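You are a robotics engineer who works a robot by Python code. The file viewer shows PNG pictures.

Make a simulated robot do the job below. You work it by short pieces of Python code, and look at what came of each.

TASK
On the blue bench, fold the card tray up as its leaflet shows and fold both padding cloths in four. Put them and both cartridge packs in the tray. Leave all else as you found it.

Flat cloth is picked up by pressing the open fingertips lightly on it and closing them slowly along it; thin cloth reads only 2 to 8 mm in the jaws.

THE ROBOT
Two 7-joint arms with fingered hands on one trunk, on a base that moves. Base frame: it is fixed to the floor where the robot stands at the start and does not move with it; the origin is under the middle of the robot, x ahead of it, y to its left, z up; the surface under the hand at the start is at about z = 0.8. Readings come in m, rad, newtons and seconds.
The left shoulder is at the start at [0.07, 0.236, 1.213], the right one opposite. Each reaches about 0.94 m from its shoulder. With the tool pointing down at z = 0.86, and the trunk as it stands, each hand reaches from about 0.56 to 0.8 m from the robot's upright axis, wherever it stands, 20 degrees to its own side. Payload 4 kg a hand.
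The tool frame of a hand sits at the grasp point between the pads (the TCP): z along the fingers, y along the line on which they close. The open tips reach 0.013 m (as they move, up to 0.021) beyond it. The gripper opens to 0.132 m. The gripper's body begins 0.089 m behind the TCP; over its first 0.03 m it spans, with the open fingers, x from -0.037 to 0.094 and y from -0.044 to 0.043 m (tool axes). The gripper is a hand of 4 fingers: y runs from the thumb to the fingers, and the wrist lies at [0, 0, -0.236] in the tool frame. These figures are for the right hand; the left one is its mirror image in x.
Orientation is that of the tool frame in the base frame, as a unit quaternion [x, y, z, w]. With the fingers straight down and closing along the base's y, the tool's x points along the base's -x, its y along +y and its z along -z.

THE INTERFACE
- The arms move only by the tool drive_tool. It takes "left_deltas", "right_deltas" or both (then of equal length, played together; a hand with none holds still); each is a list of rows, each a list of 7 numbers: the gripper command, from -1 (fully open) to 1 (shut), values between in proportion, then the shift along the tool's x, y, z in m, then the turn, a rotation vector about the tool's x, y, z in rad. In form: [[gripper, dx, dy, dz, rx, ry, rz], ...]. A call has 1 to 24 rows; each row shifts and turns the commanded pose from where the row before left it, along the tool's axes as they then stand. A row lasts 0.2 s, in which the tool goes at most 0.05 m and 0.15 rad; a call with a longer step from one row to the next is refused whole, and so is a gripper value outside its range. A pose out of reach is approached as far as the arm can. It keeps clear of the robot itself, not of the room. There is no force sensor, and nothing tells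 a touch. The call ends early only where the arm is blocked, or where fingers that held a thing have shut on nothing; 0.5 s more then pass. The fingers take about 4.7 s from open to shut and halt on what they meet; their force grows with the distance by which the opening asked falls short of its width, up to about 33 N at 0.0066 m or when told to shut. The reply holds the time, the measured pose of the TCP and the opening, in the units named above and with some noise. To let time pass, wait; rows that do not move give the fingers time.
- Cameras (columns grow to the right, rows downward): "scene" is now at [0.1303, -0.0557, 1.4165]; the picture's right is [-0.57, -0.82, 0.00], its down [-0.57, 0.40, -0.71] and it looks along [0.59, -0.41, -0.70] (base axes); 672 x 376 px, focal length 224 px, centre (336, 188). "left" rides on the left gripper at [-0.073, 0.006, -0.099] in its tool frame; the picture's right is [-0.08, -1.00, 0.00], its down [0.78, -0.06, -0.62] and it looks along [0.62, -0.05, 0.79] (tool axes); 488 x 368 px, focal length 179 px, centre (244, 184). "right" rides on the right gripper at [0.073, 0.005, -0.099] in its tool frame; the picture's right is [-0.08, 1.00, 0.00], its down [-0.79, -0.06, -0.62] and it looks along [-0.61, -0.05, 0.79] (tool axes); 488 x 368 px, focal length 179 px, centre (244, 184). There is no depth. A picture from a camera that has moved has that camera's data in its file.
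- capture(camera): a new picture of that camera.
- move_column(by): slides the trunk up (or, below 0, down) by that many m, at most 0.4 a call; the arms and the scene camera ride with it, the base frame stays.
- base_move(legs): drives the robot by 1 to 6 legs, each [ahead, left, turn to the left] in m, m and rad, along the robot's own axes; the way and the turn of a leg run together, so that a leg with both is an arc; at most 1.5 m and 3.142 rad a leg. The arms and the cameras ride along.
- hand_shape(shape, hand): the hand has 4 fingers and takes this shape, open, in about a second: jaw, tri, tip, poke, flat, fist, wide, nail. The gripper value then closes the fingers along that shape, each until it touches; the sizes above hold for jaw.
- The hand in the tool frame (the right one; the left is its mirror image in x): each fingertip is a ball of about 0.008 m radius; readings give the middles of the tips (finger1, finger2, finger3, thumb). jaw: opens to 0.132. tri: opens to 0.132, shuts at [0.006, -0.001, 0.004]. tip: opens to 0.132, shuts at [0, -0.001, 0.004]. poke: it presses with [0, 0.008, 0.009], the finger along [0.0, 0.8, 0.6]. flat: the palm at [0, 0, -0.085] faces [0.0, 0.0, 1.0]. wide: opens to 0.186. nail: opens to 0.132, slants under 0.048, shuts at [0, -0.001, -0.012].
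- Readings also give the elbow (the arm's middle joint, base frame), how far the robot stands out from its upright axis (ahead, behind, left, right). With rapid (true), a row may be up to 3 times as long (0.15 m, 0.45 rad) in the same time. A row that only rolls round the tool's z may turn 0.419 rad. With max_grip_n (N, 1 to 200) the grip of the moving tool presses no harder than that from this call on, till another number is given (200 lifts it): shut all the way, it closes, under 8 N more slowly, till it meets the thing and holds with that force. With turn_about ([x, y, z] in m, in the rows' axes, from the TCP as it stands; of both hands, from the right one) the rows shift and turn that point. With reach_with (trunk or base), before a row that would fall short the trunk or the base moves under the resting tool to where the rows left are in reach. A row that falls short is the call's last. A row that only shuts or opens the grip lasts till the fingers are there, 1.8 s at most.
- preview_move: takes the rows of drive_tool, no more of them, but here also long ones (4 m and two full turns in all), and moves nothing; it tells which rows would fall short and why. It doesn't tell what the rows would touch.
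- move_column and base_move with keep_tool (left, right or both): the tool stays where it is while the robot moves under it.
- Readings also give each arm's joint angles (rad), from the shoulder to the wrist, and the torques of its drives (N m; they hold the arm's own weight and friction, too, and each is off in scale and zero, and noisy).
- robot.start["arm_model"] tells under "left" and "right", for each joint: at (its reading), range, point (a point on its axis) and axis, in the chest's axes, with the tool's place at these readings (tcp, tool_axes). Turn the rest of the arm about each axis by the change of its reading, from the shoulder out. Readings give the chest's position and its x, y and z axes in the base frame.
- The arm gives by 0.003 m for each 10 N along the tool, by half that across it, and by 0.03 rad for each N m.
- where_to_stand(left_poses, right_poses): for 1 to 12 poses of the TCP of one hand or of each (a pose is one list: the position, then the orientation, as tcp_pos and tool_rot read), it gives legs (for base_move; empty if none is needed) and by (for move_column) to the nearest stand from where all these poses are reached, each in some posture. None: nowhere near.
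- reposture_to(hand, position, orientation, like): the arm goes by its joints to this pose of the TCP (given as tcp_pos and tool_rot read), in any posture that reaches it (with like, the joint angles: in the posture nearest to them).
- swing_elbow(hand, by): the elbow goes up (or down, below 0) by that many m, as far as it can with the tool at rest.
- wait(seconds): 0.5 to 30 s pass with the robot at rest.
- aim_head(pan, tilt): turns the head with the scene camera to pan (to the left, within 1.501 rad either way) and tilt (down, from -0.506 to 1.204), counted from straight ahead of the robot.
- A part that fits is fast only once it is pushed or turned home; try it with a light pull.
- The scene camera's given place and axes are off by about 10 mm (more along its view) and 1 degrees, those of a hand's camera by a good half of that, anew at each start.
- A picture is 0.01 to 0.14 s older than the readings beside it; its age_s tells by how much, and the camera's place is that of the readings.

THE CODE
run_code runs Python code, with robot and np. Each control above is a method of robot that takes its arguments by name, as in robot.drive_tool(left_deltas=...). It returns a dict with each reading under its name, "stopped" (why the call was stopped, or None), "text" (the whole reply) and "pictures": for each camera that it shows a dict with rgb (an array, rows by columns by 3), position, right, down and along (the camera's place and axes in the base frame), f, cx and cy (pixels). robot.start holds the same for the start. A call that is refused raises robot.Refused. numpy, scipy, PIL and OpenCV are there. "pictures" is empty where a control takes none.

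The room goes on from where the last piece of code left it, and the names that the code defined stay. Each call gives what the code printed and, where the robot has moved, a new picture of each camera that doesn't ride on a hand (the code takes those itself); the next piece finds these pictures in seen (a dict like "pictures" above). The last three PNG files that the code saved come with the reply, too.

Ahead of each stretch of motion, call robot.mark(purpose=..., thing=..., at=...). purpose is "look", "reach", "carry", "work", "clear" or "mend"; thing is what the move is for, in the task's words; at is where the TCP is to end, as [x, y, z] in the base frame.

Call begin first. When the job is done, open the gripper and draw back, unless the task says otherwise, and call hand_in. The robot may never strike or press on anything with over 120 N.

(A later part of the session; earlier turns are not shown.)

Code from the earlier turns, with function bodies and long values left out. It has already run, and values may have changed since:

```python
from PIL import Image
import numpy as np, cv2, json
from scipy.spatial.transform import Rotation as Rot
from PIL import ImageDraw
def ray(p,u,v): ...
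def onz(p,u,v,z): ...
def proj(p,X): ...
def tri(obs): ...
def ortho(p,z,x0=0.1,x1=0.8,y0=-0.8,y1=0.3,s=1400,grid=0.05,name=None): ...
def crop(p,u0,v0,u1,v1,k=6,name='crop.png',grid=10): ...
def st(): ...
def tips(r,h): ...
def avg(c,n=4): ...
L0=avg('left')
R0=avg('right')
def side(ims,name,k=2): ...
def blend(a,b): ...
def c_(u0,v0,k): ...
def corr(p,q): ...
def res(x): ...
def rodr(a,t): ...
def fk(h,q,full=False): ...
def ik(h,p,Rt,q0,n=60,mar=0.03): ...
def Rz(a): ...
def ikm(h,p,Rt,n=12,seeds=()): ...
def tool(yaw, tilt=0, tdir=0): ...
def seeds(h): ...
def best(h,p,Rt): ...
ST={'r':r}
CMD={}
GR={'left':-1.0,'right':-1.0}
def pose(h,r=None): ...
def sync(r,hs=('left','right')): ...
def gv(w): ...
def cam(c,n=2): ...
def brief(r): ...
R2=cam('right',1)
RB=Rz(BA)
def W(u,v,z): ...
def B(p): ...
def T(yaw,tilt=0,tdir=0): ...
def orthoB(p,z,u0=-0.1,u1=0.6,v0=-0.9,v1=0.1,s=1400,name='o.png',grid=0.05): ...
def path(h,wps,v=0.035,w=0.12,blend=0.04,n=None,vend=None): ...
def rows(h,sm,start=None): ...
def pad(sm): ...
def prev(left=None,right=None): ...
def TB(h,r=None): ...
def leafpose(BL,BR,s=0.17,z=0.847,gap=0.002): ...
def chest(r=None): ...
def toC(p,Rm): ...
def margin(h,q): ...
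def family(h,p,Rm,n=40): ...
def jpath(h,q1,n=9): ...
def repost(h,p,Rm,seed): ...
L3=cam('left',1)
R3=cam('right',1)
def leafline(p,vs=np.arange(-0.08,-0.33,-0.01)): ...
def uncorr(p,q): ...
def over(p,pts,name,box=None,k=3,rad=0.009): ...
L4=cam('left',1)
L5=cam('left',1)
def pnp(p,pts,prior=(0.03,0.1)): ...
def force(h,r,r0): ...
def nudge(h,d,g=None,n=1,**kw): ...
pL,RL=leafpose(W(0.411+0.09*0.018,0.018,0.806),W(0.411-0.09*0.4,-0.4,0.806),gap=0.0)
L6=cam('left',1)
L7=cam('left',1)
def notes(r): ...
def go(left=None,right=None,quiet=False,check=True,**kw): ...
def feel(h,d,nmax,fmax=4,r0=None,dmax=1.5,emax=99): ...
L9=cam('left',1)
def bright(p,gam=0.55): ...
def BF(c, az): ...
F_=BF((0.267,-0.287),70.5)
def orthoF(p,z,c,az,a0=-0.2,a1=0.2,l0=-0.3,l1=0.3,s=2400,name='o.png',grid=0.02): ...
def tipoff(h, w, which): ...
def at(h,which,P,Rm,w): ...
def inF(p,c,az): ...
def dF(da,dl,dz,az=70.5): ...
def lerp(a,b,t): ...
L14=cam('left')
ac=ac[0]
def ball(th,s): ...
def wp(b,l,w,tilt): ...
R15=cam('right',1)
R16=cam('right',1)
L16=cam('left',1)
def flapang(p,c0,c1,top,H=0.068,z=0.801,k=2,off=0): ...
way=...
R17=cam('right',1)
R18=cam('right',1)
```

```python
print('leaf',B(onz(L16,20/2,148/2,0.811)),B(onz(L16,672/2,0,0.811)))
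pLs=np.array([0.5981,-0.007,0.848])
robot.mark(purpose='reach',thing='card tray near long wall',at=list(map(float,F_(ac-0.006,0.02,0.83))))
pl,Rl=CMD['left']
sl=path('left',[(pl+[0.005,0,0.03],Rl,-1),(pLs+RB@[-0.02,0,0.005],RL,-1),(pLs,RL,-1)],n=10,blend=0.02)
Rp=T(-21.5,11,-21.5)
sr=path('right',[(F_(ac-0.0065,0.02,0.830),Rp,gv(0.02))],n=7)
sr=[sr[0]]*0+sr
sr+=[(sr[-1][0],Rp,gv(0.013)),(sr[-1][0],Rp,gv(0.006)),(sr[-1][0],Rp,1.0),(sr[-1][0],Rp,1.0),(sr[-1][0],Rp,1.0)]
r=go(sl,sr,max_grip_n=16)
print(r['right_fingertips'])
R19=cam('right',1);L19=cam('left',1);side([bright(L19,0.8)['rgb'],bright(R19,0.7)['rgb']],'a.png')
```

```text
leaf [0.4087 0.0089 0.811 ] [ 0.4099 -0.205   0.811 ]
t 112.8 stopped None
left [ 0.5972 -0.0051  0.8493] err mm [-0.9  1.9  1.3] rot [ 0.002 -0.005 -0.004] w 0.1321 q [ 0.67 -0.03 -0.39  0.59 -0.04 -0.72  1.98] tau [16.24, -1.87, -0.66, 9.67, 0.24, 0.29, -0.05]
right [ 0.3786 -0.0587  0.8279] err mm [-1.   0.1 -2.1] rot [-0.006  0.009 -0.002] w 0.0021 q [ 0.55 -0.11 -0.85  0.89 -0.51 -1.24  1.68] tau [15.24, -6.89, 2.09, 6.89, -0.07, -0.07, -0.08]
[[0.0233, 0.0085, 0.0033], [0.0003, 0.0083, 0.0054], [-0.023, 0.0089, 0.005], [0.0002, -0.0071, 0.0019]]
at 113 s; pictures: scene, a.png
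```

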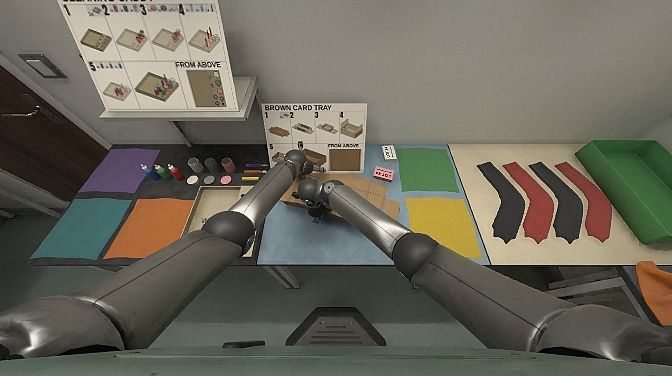

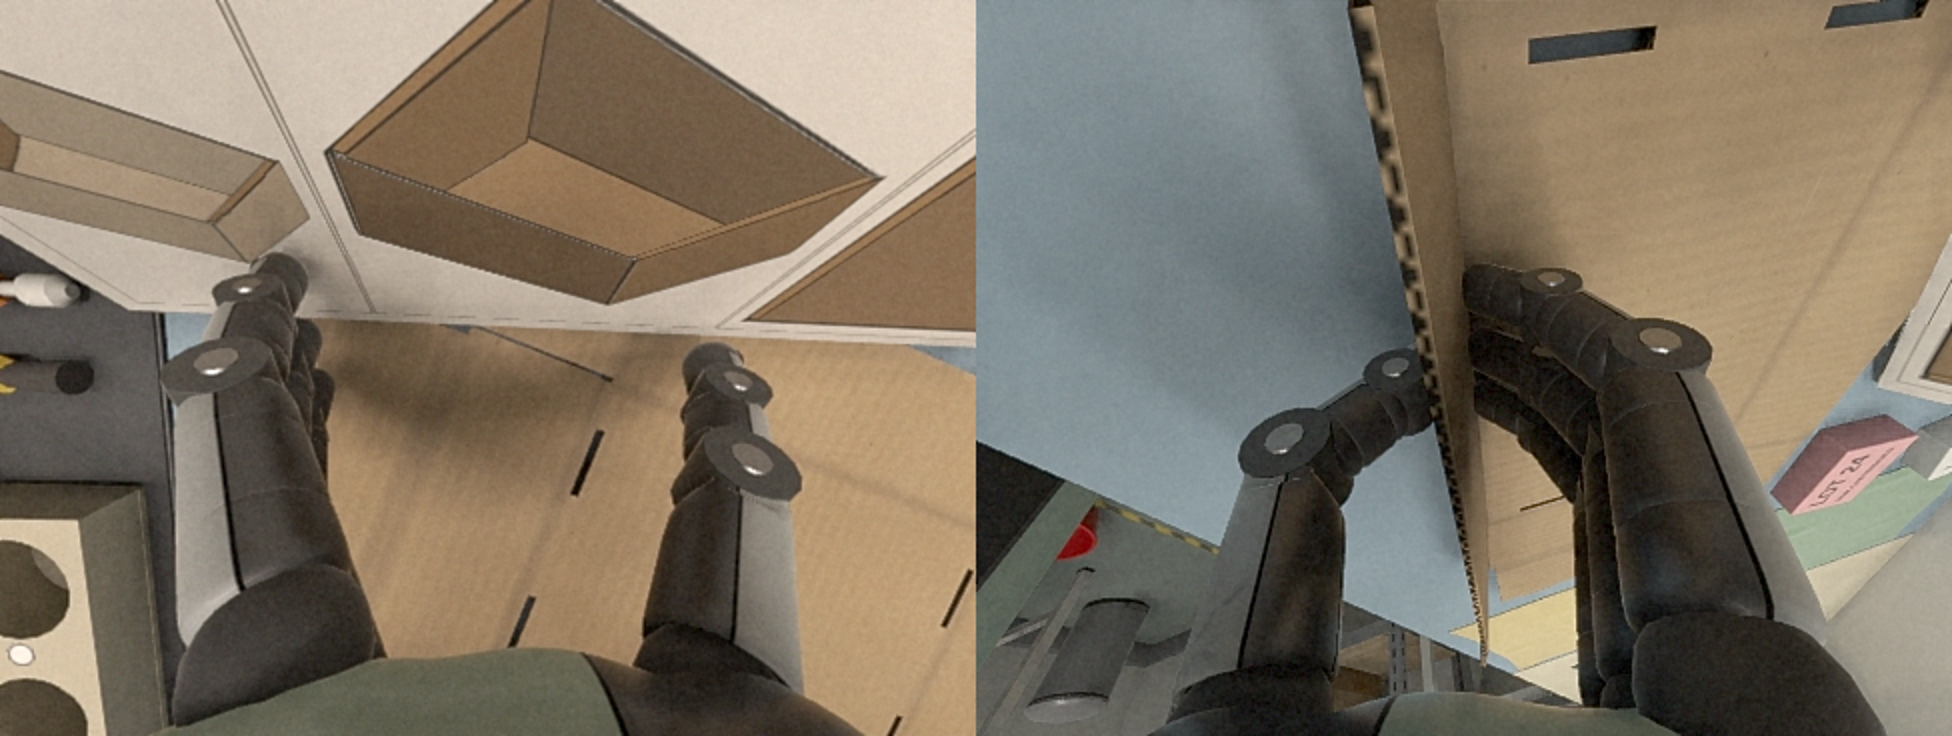

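```python
robot.mark(purpose='work',thing='card tray (slide it out from under the leaflet)',at=list(map(float,W(0.03,-0.27,0.83))))
r0=ST['r'];p,Rm=CMD['right'];print(B(p))
r=go(right=path('right',[(p+RB@[-0.04,0,0],Rz(np.radians(3))@Rm,1.0)],n=7))
print(force('right',r,r0),force('left',r,r0),r['right_fingertips'],r['left_fingertips'])
R20=cam('right',1);L20=cam('left',1);side([bright(L20,0.8)['rgb'],bright(R20,0.7)['rgb']],'a.png')
```

```text
[ 0.1903 -0.2386  0.83  ]
t 114.7 stopped None
left [ 0.5911 -0.0083  0.8494] err mm [-7.  -1.3  1.4] rot [ 0.011 -0.007  0.016] w 0.1318 q [ 0.65 -0.03 -0.41  0.62 -0.01 -0.74  1.98] tau [19.41, 3.99, 0.32, 11.17, 1.67, 1.66, -0.31]
right [ 0.3456 -0.0506  0.8311] err mm [5.5 1.7 1.1] rot [-0.005 -0.01  -0.011] w 0.0005 q [ 0.46 -0.05 -0.88  1.07 -0.52 -1.3   1.7 ] tau [5.25, -4.98, -0.69, 3.91, -2.15, -2.38, -0.1]
[17.4942  6.2632 -2.7188] [-12.396   -4.0577   5.7495] [[0.0231, 0.013, 0.0059], [-0.0004, 0.0108, 0.0043], [-0.023, 0.0089, 0.005], [0.0, -0.0058, 0.0033]] [[-0.024, 0.0757, 0.0039], [-0.0004, 0.0735, 0.005], [0.0224, 0.074, 0.0051], [0.0008, -0.0773, 0.0029]]
at 115 s; pictures: scene, a.png
```

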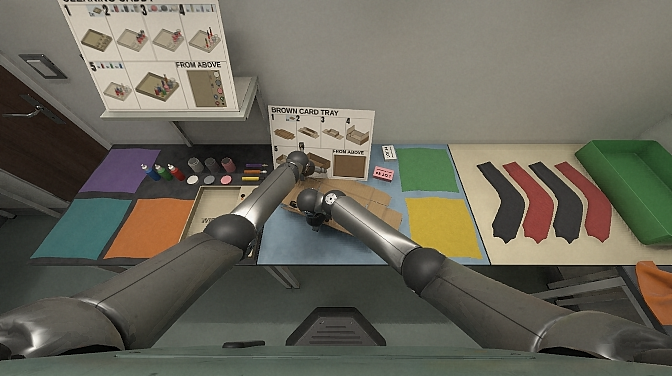

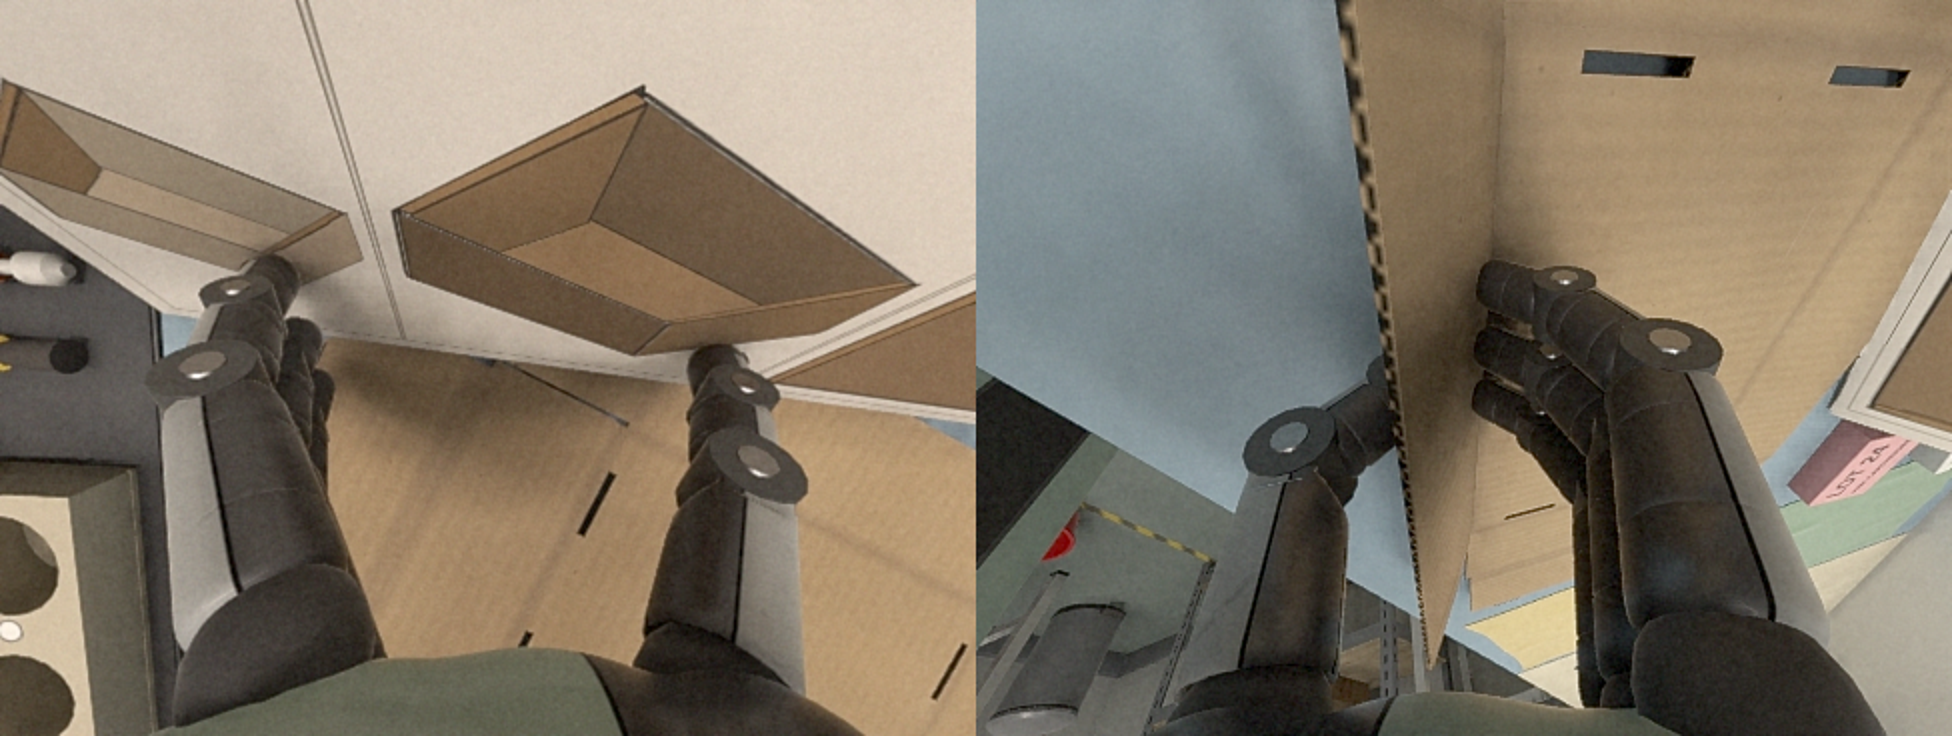

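```python
r=nudge('left',[0.003,0,0.009],n=4);brief(r)
print(force('right',r,r0),force('left',r,r0),r['right_fingertips'],r['left_fingertips'])
R21=cam('right',1);L21=cam('left',1);side([bright(L21,0.8)['rgb'],bright(R21,0.7)['rgb']],'a.png')
crop(bright(R21,0.7),380,100,488,260,k=7,name='b.png');crop(bright(R3,0.7),280,190,360,260,k=12,name='c.png');
```

```text
t 118.0 stopped None
left [ 0.5954 -0.0072  0.8572] err mm [-5.7  0.3  0.2] rot [ 0.003 -0.001  0.001] w 0.1318 q [ 0.65 -0.02 -0.39  0.64 -0.04 -0.77  1.98] tau [20.23, 2.45, 0.47, 11.78, 1.33, 1.49, -0.16]
right [ 0.3441 -0.0518  0.8308] err mm [4.  0.5 0.8] rot [-0.007 -0.007 -0.016] w 0.0003 q [ 0.46 -0.04 -0.88  1.08 -0.53 -1.3   1.7 ] tau [6.78, -5.22, -0.48, 4.34, -1.76, -1.45, -0.17]
[12.7334  3.5542  0.836 ] [-8.2727 -3.1732  1.0346] [[0.0226, 0.0138, 0.0057], [-0.0004, 0.0108, 0.0043], [-0.023, 0.0089, 0.005], [0.0, -0.0058, 0.0033]] [[-0.0223, 0.0719, 0.0064], [-0.0004, 0.0735, 0.005], [0.0224, 0.074, 0.0051], [-0.0005, -0.0755, 0.0034]]
at 118 s; pictures: scene, a.png, b.png, c.png
```

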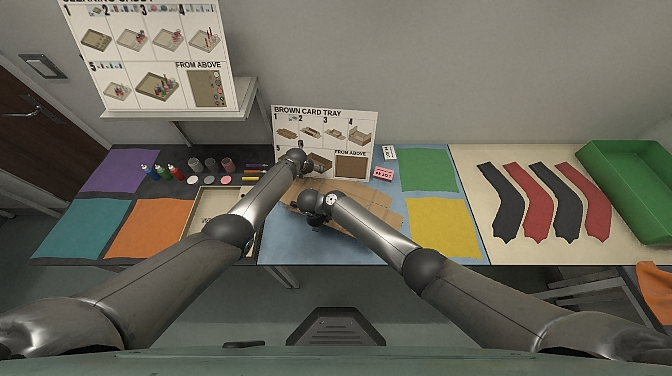

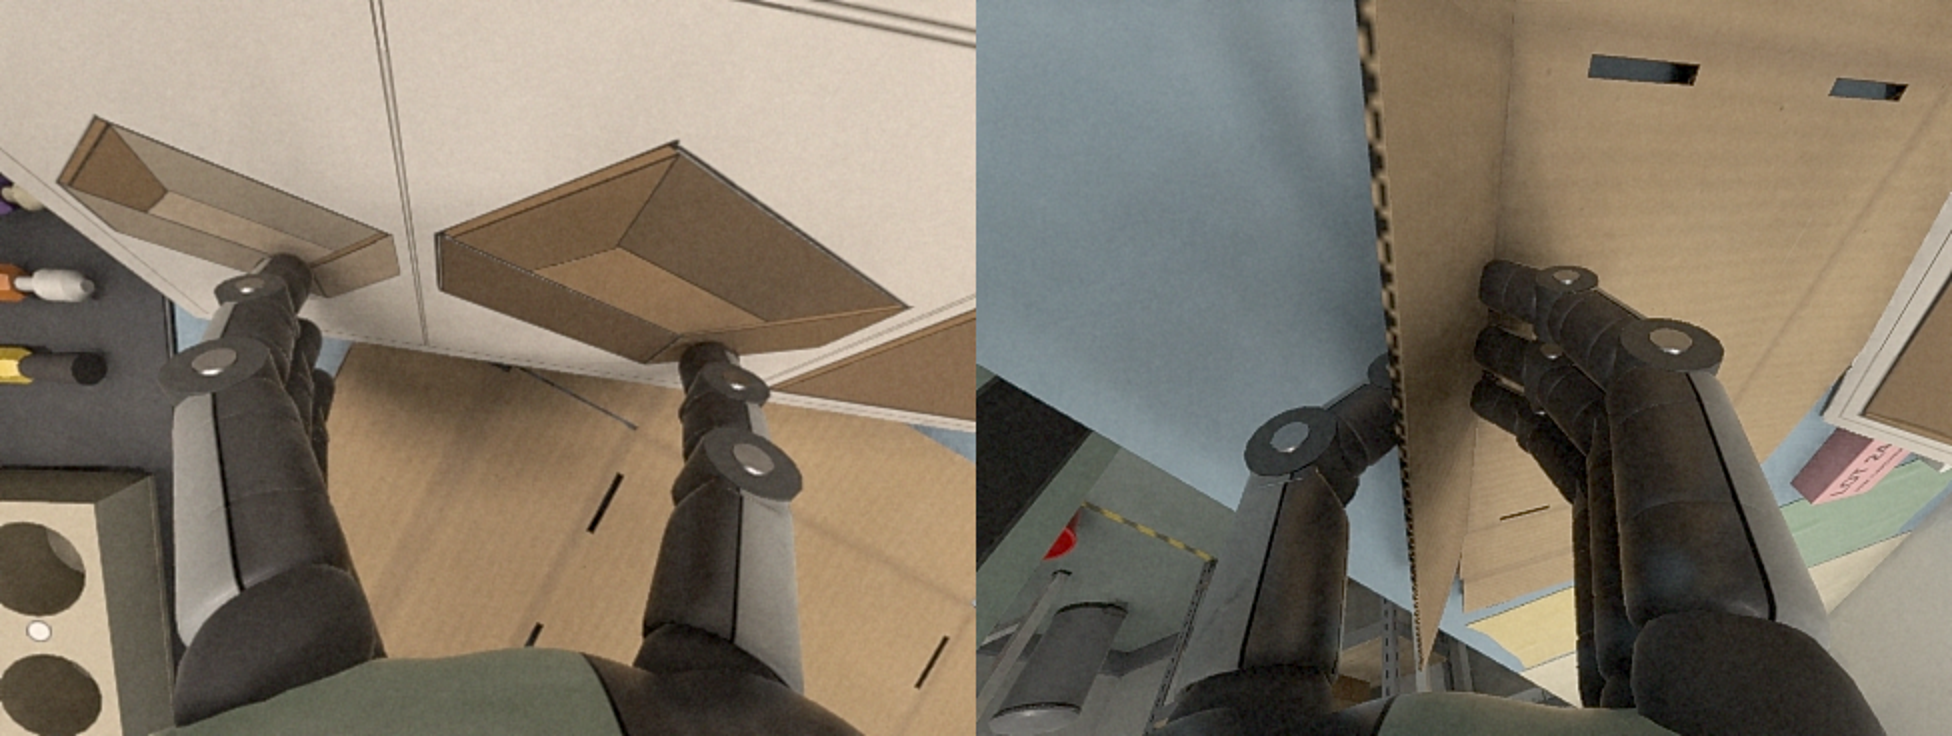

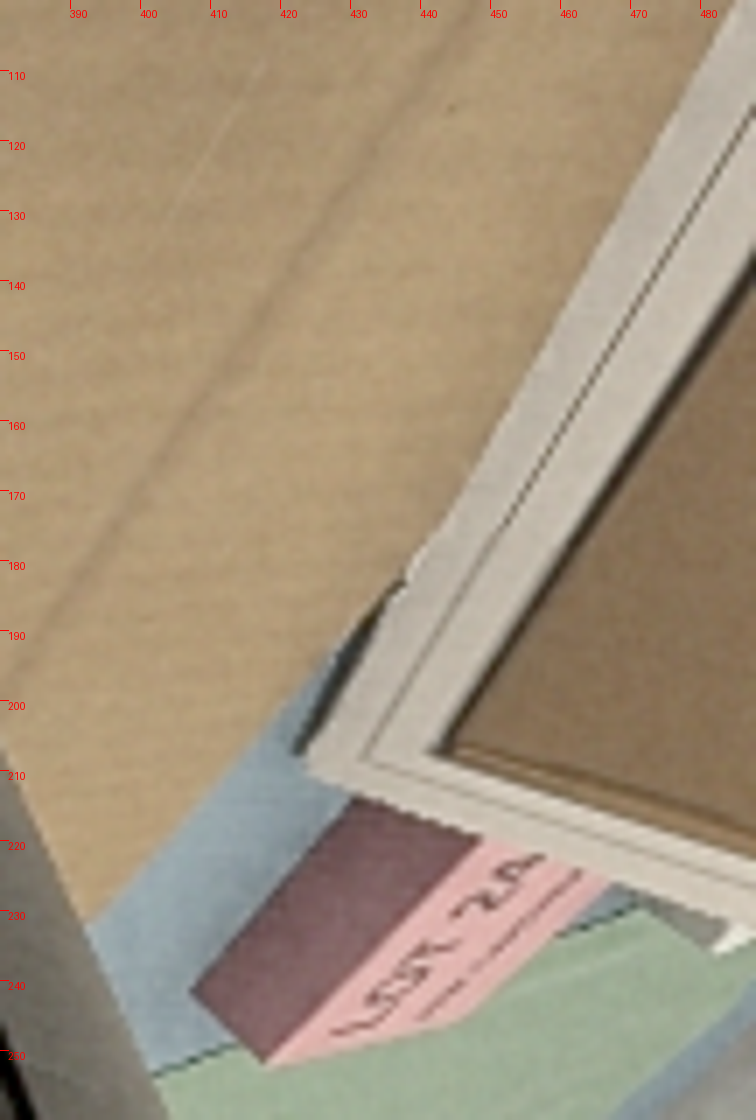

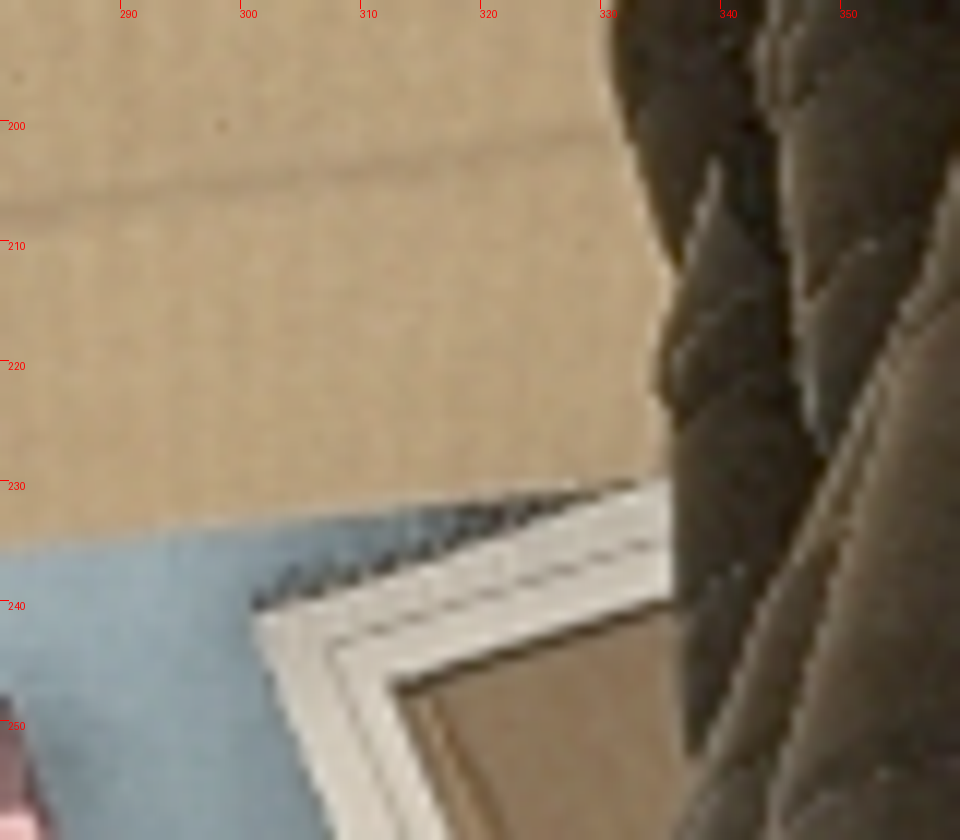

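```python
def both(dl,dr,n=2,gl=None,gr=None,rl=None,rr=None,**kw):
    o={}
    for h,d,g,rv in (('left',dl,gl,rl),('right',dr,gr,rr)):
        if d is None: continue
        p,Rm=CMD[h];d=RB@np.array(d,float);g=GR[h] if g is None else g;rv=np.zeros(3) if rv is None else RB@np.radians(rv)
        o[h]=[(p+d*(i+1)/n,Rot.from_rotvec(rv*(i+1)/n).as_matrix()@Rm,g) for i in range(n)]
    return go(**o,quiet=True,**kw)
ims=[]
for i in range(3):
    r=both([0.004,0,0],[-0.005,0,-0.002],n=2,max_grip_n=200)
    print(np.round(force('right',r,r0),1),np.round(force('left',r,r0),1),'err',[np.round(RB.T@(pose(h)[0]-CMD[h][0])*1000,1) for h in CMD],r['right_gripper_width'],r['right_fingertips'],r['left_fingertips'])
    Lx=cam('left',1);ims.append(bright(Lx,0.8)['rgb'])
    if force('right',r,r0)[0]>28:break
R22=cam('right',1)
side([ims[0],ims[-1]],'a.png');side([bright(R22,0.7)['rgb']],'b.png')
```

```text
[19.9  2.5  1. ] [-14.5  -3.4   2.9] err [array([-9. , -1.2,  0.7]), array([6.9, 0.9, 2.4])] 0.0013 [[0.0226, 0.0138, 0.0057], [-0.0004, 0.0108, 0.0043], [-0.023, 0.0081, 0.0044], [-0.0003, -0.0048, 0.0017]] [[-0.0227, 0.0748, 0.0053], [-0.0004, 0.0735, 0.005], [0.0224, 0.074, 0.0051], [0.0006, -0.0768, 0.0027]]
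[30.3  3.8  0. ] [-22.1  -3.6   6.6] err [array([-11.7,  -2. ,   0.3]), array([10.2,  1. ,  4.2])] 0.0016 [[0.0233, 0.0158, 0.0052], [-0.0005, 0.0129, 0.0058], [-0.023, 0.008, 0.0051], [0.0003, -0.0037, 0.002]] [[-0.0227, 0.0748, 0.0053], [-0.0004, 0.0735, 0.005], [0.0224, 0.074, 0.0051], [0.0006, -0.0768, 0.0027]]
at 122 s; pictures: scene, a.png, b.png
```

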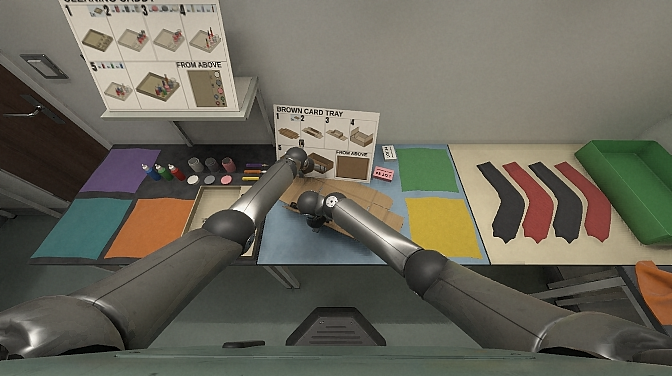

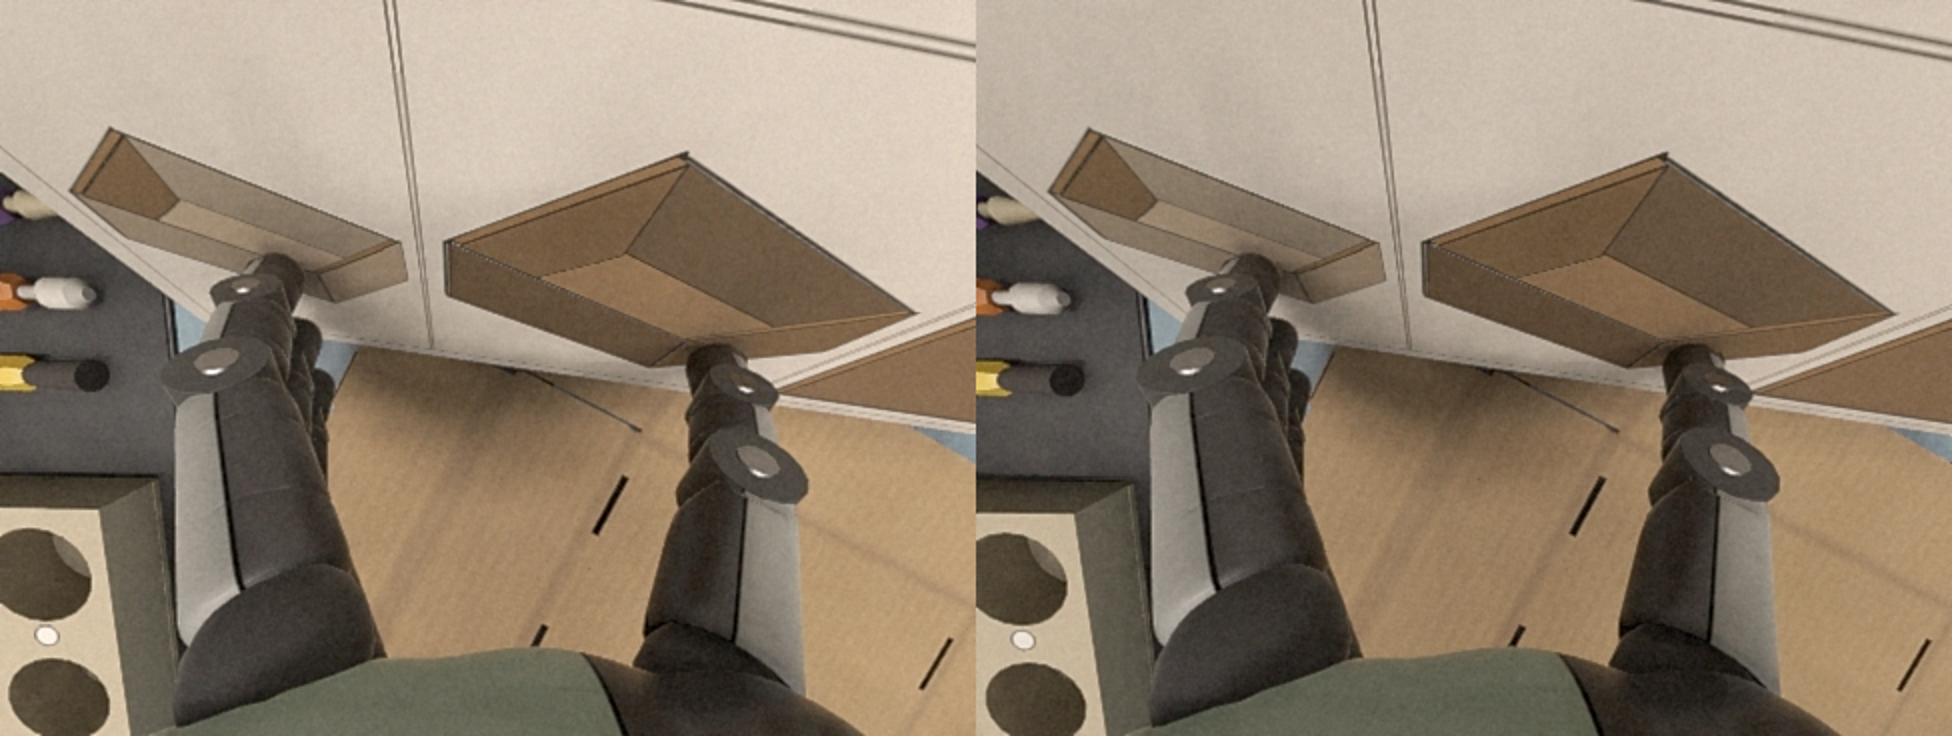

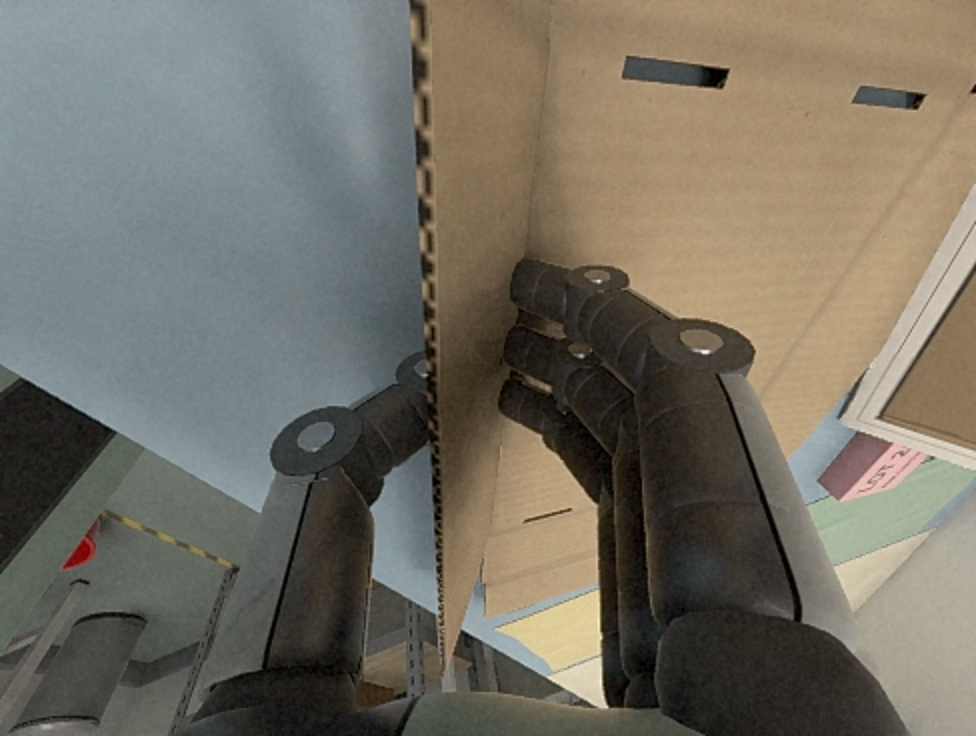

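```python
r=both([-0.008,0,0],[0.012,0,0.003],n=3,max_grip_n=20)
print(np.round(force('right',r,r0),1),np.round(force('left',r,r0),1))
L23=cam('left',4)
crop(bright(L23,0.7),60,130,280,220,k=8,name='a.png');crop(bright(L23,0.7),270,160,488,250,k=8,name='b.png');crop(bright(L0,0.7),160,0,400,120,k=7,name='c.png');
```

```text
[8.9 0.6 1.3] [-6.1 -3.5  4.1]
at 125 s; pictures: scene, a.png, b.png, c.png
```

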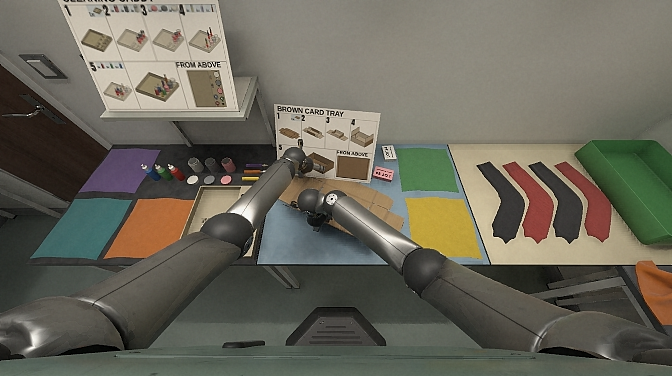

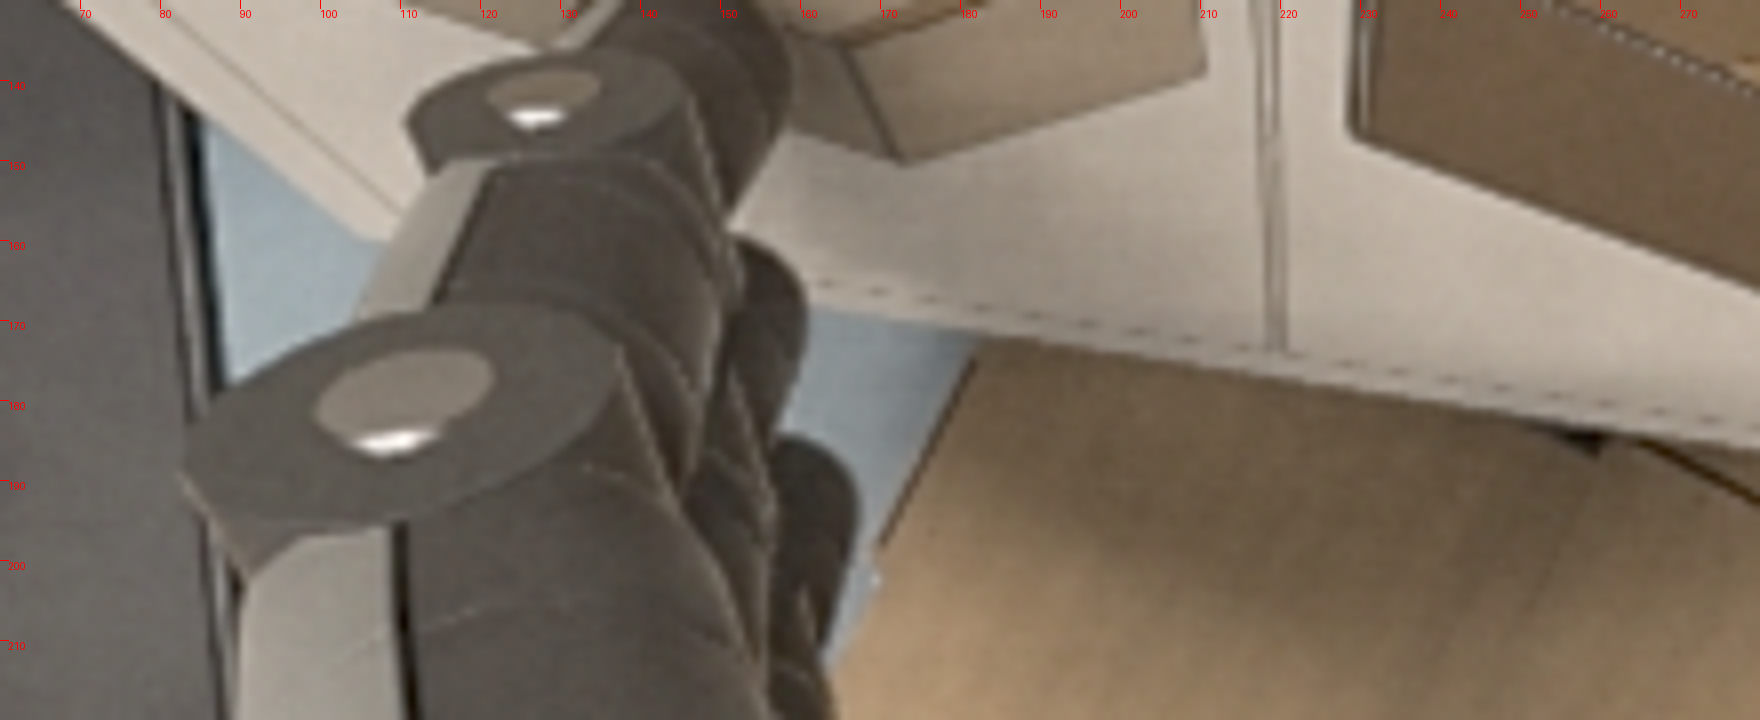

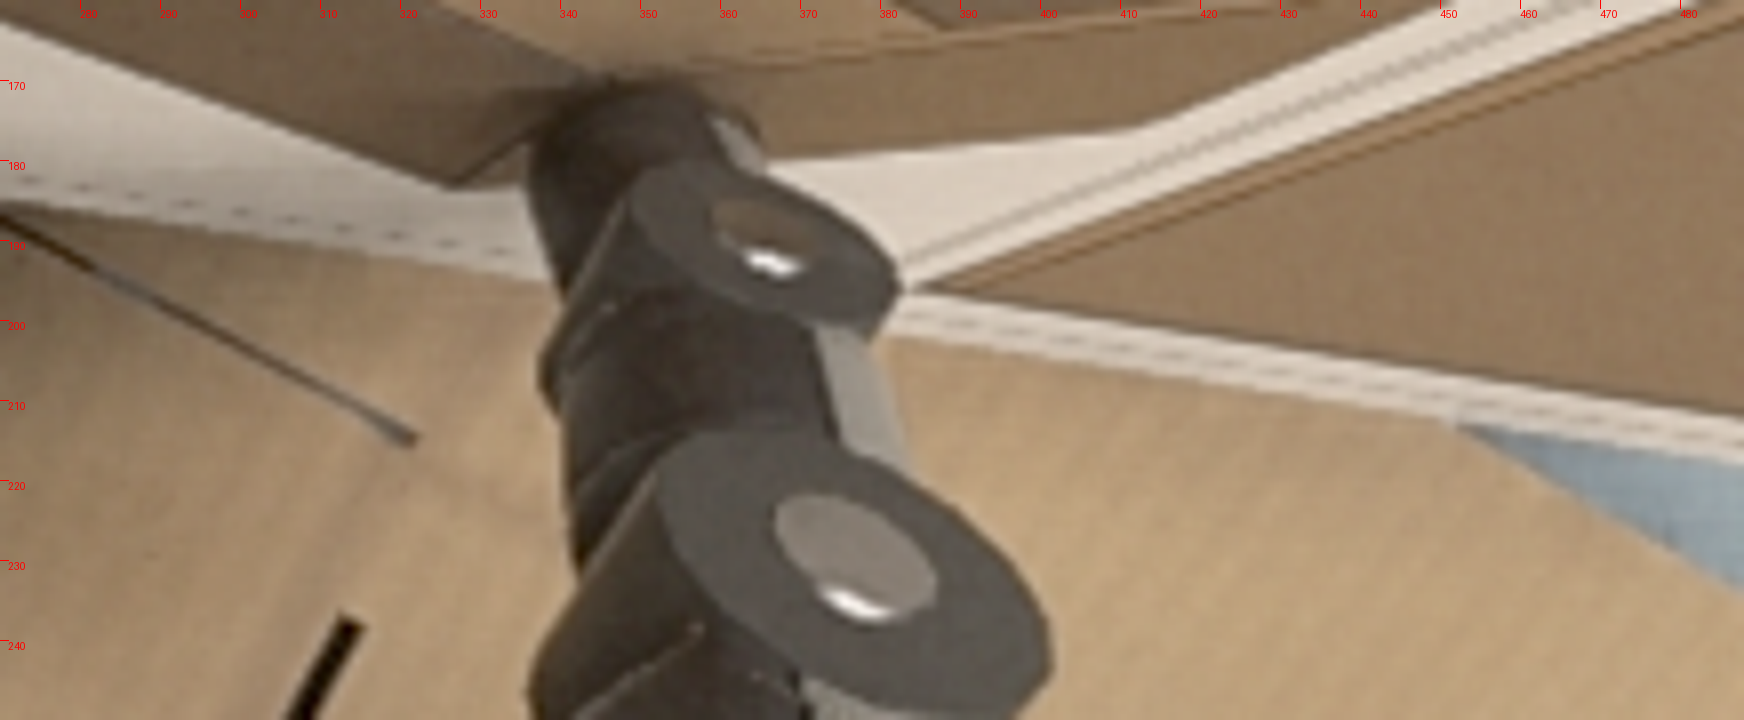

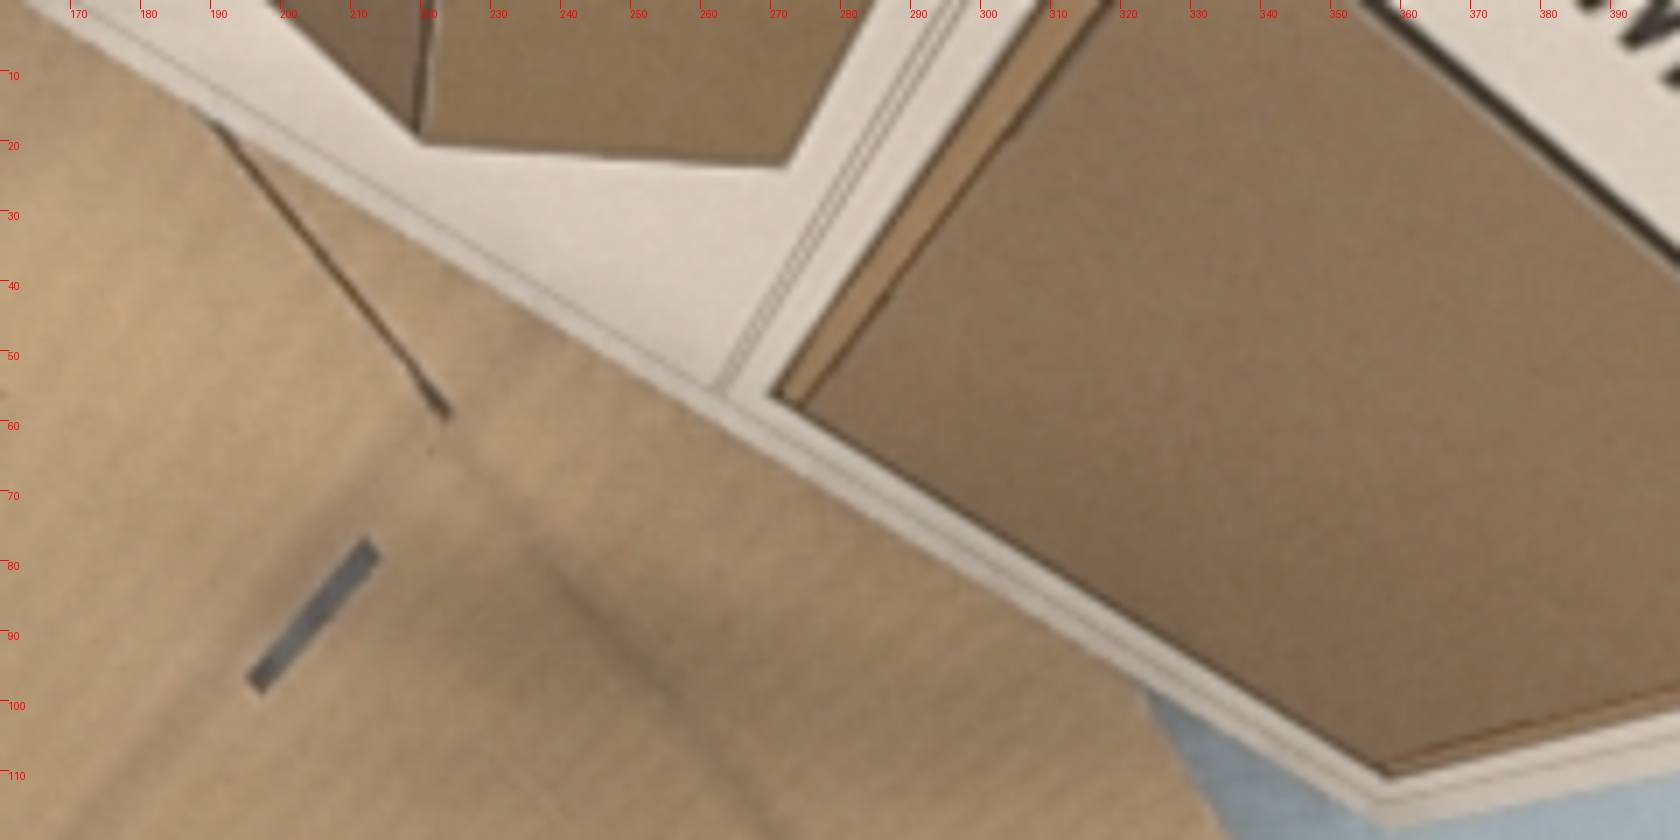

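```python
ims=[]
for nm,p in (('L3',L3),('L4',L4),('L5',L5),('L6',L6),('L7',L7),('L9',L9),('L14',L14),('L19',L19),('L23',L23)):
    im=orthoB(bright(p,0.7),0.811,0.32,0.45,-0.30,-0.04,s=2400,name='x.png',grid=0.02);ImageDraw.Draw(im).text((300,280),nm,fill=(0,0,255));ims.append(np.array(im))
Image.fromarray(np.concatenate([np.concatenate(ims[i:i+3],1) for i in (0,3,6)],0)).save('a.png')
crop(bright(R0,0.6),280,130,400,260,k=9,name='b.png');crop(bright(R2,0.6),300,200,488,368,k=7,name='c.png');
```

```text
at 125 s; pictures: a.png, b.png, c.png
```

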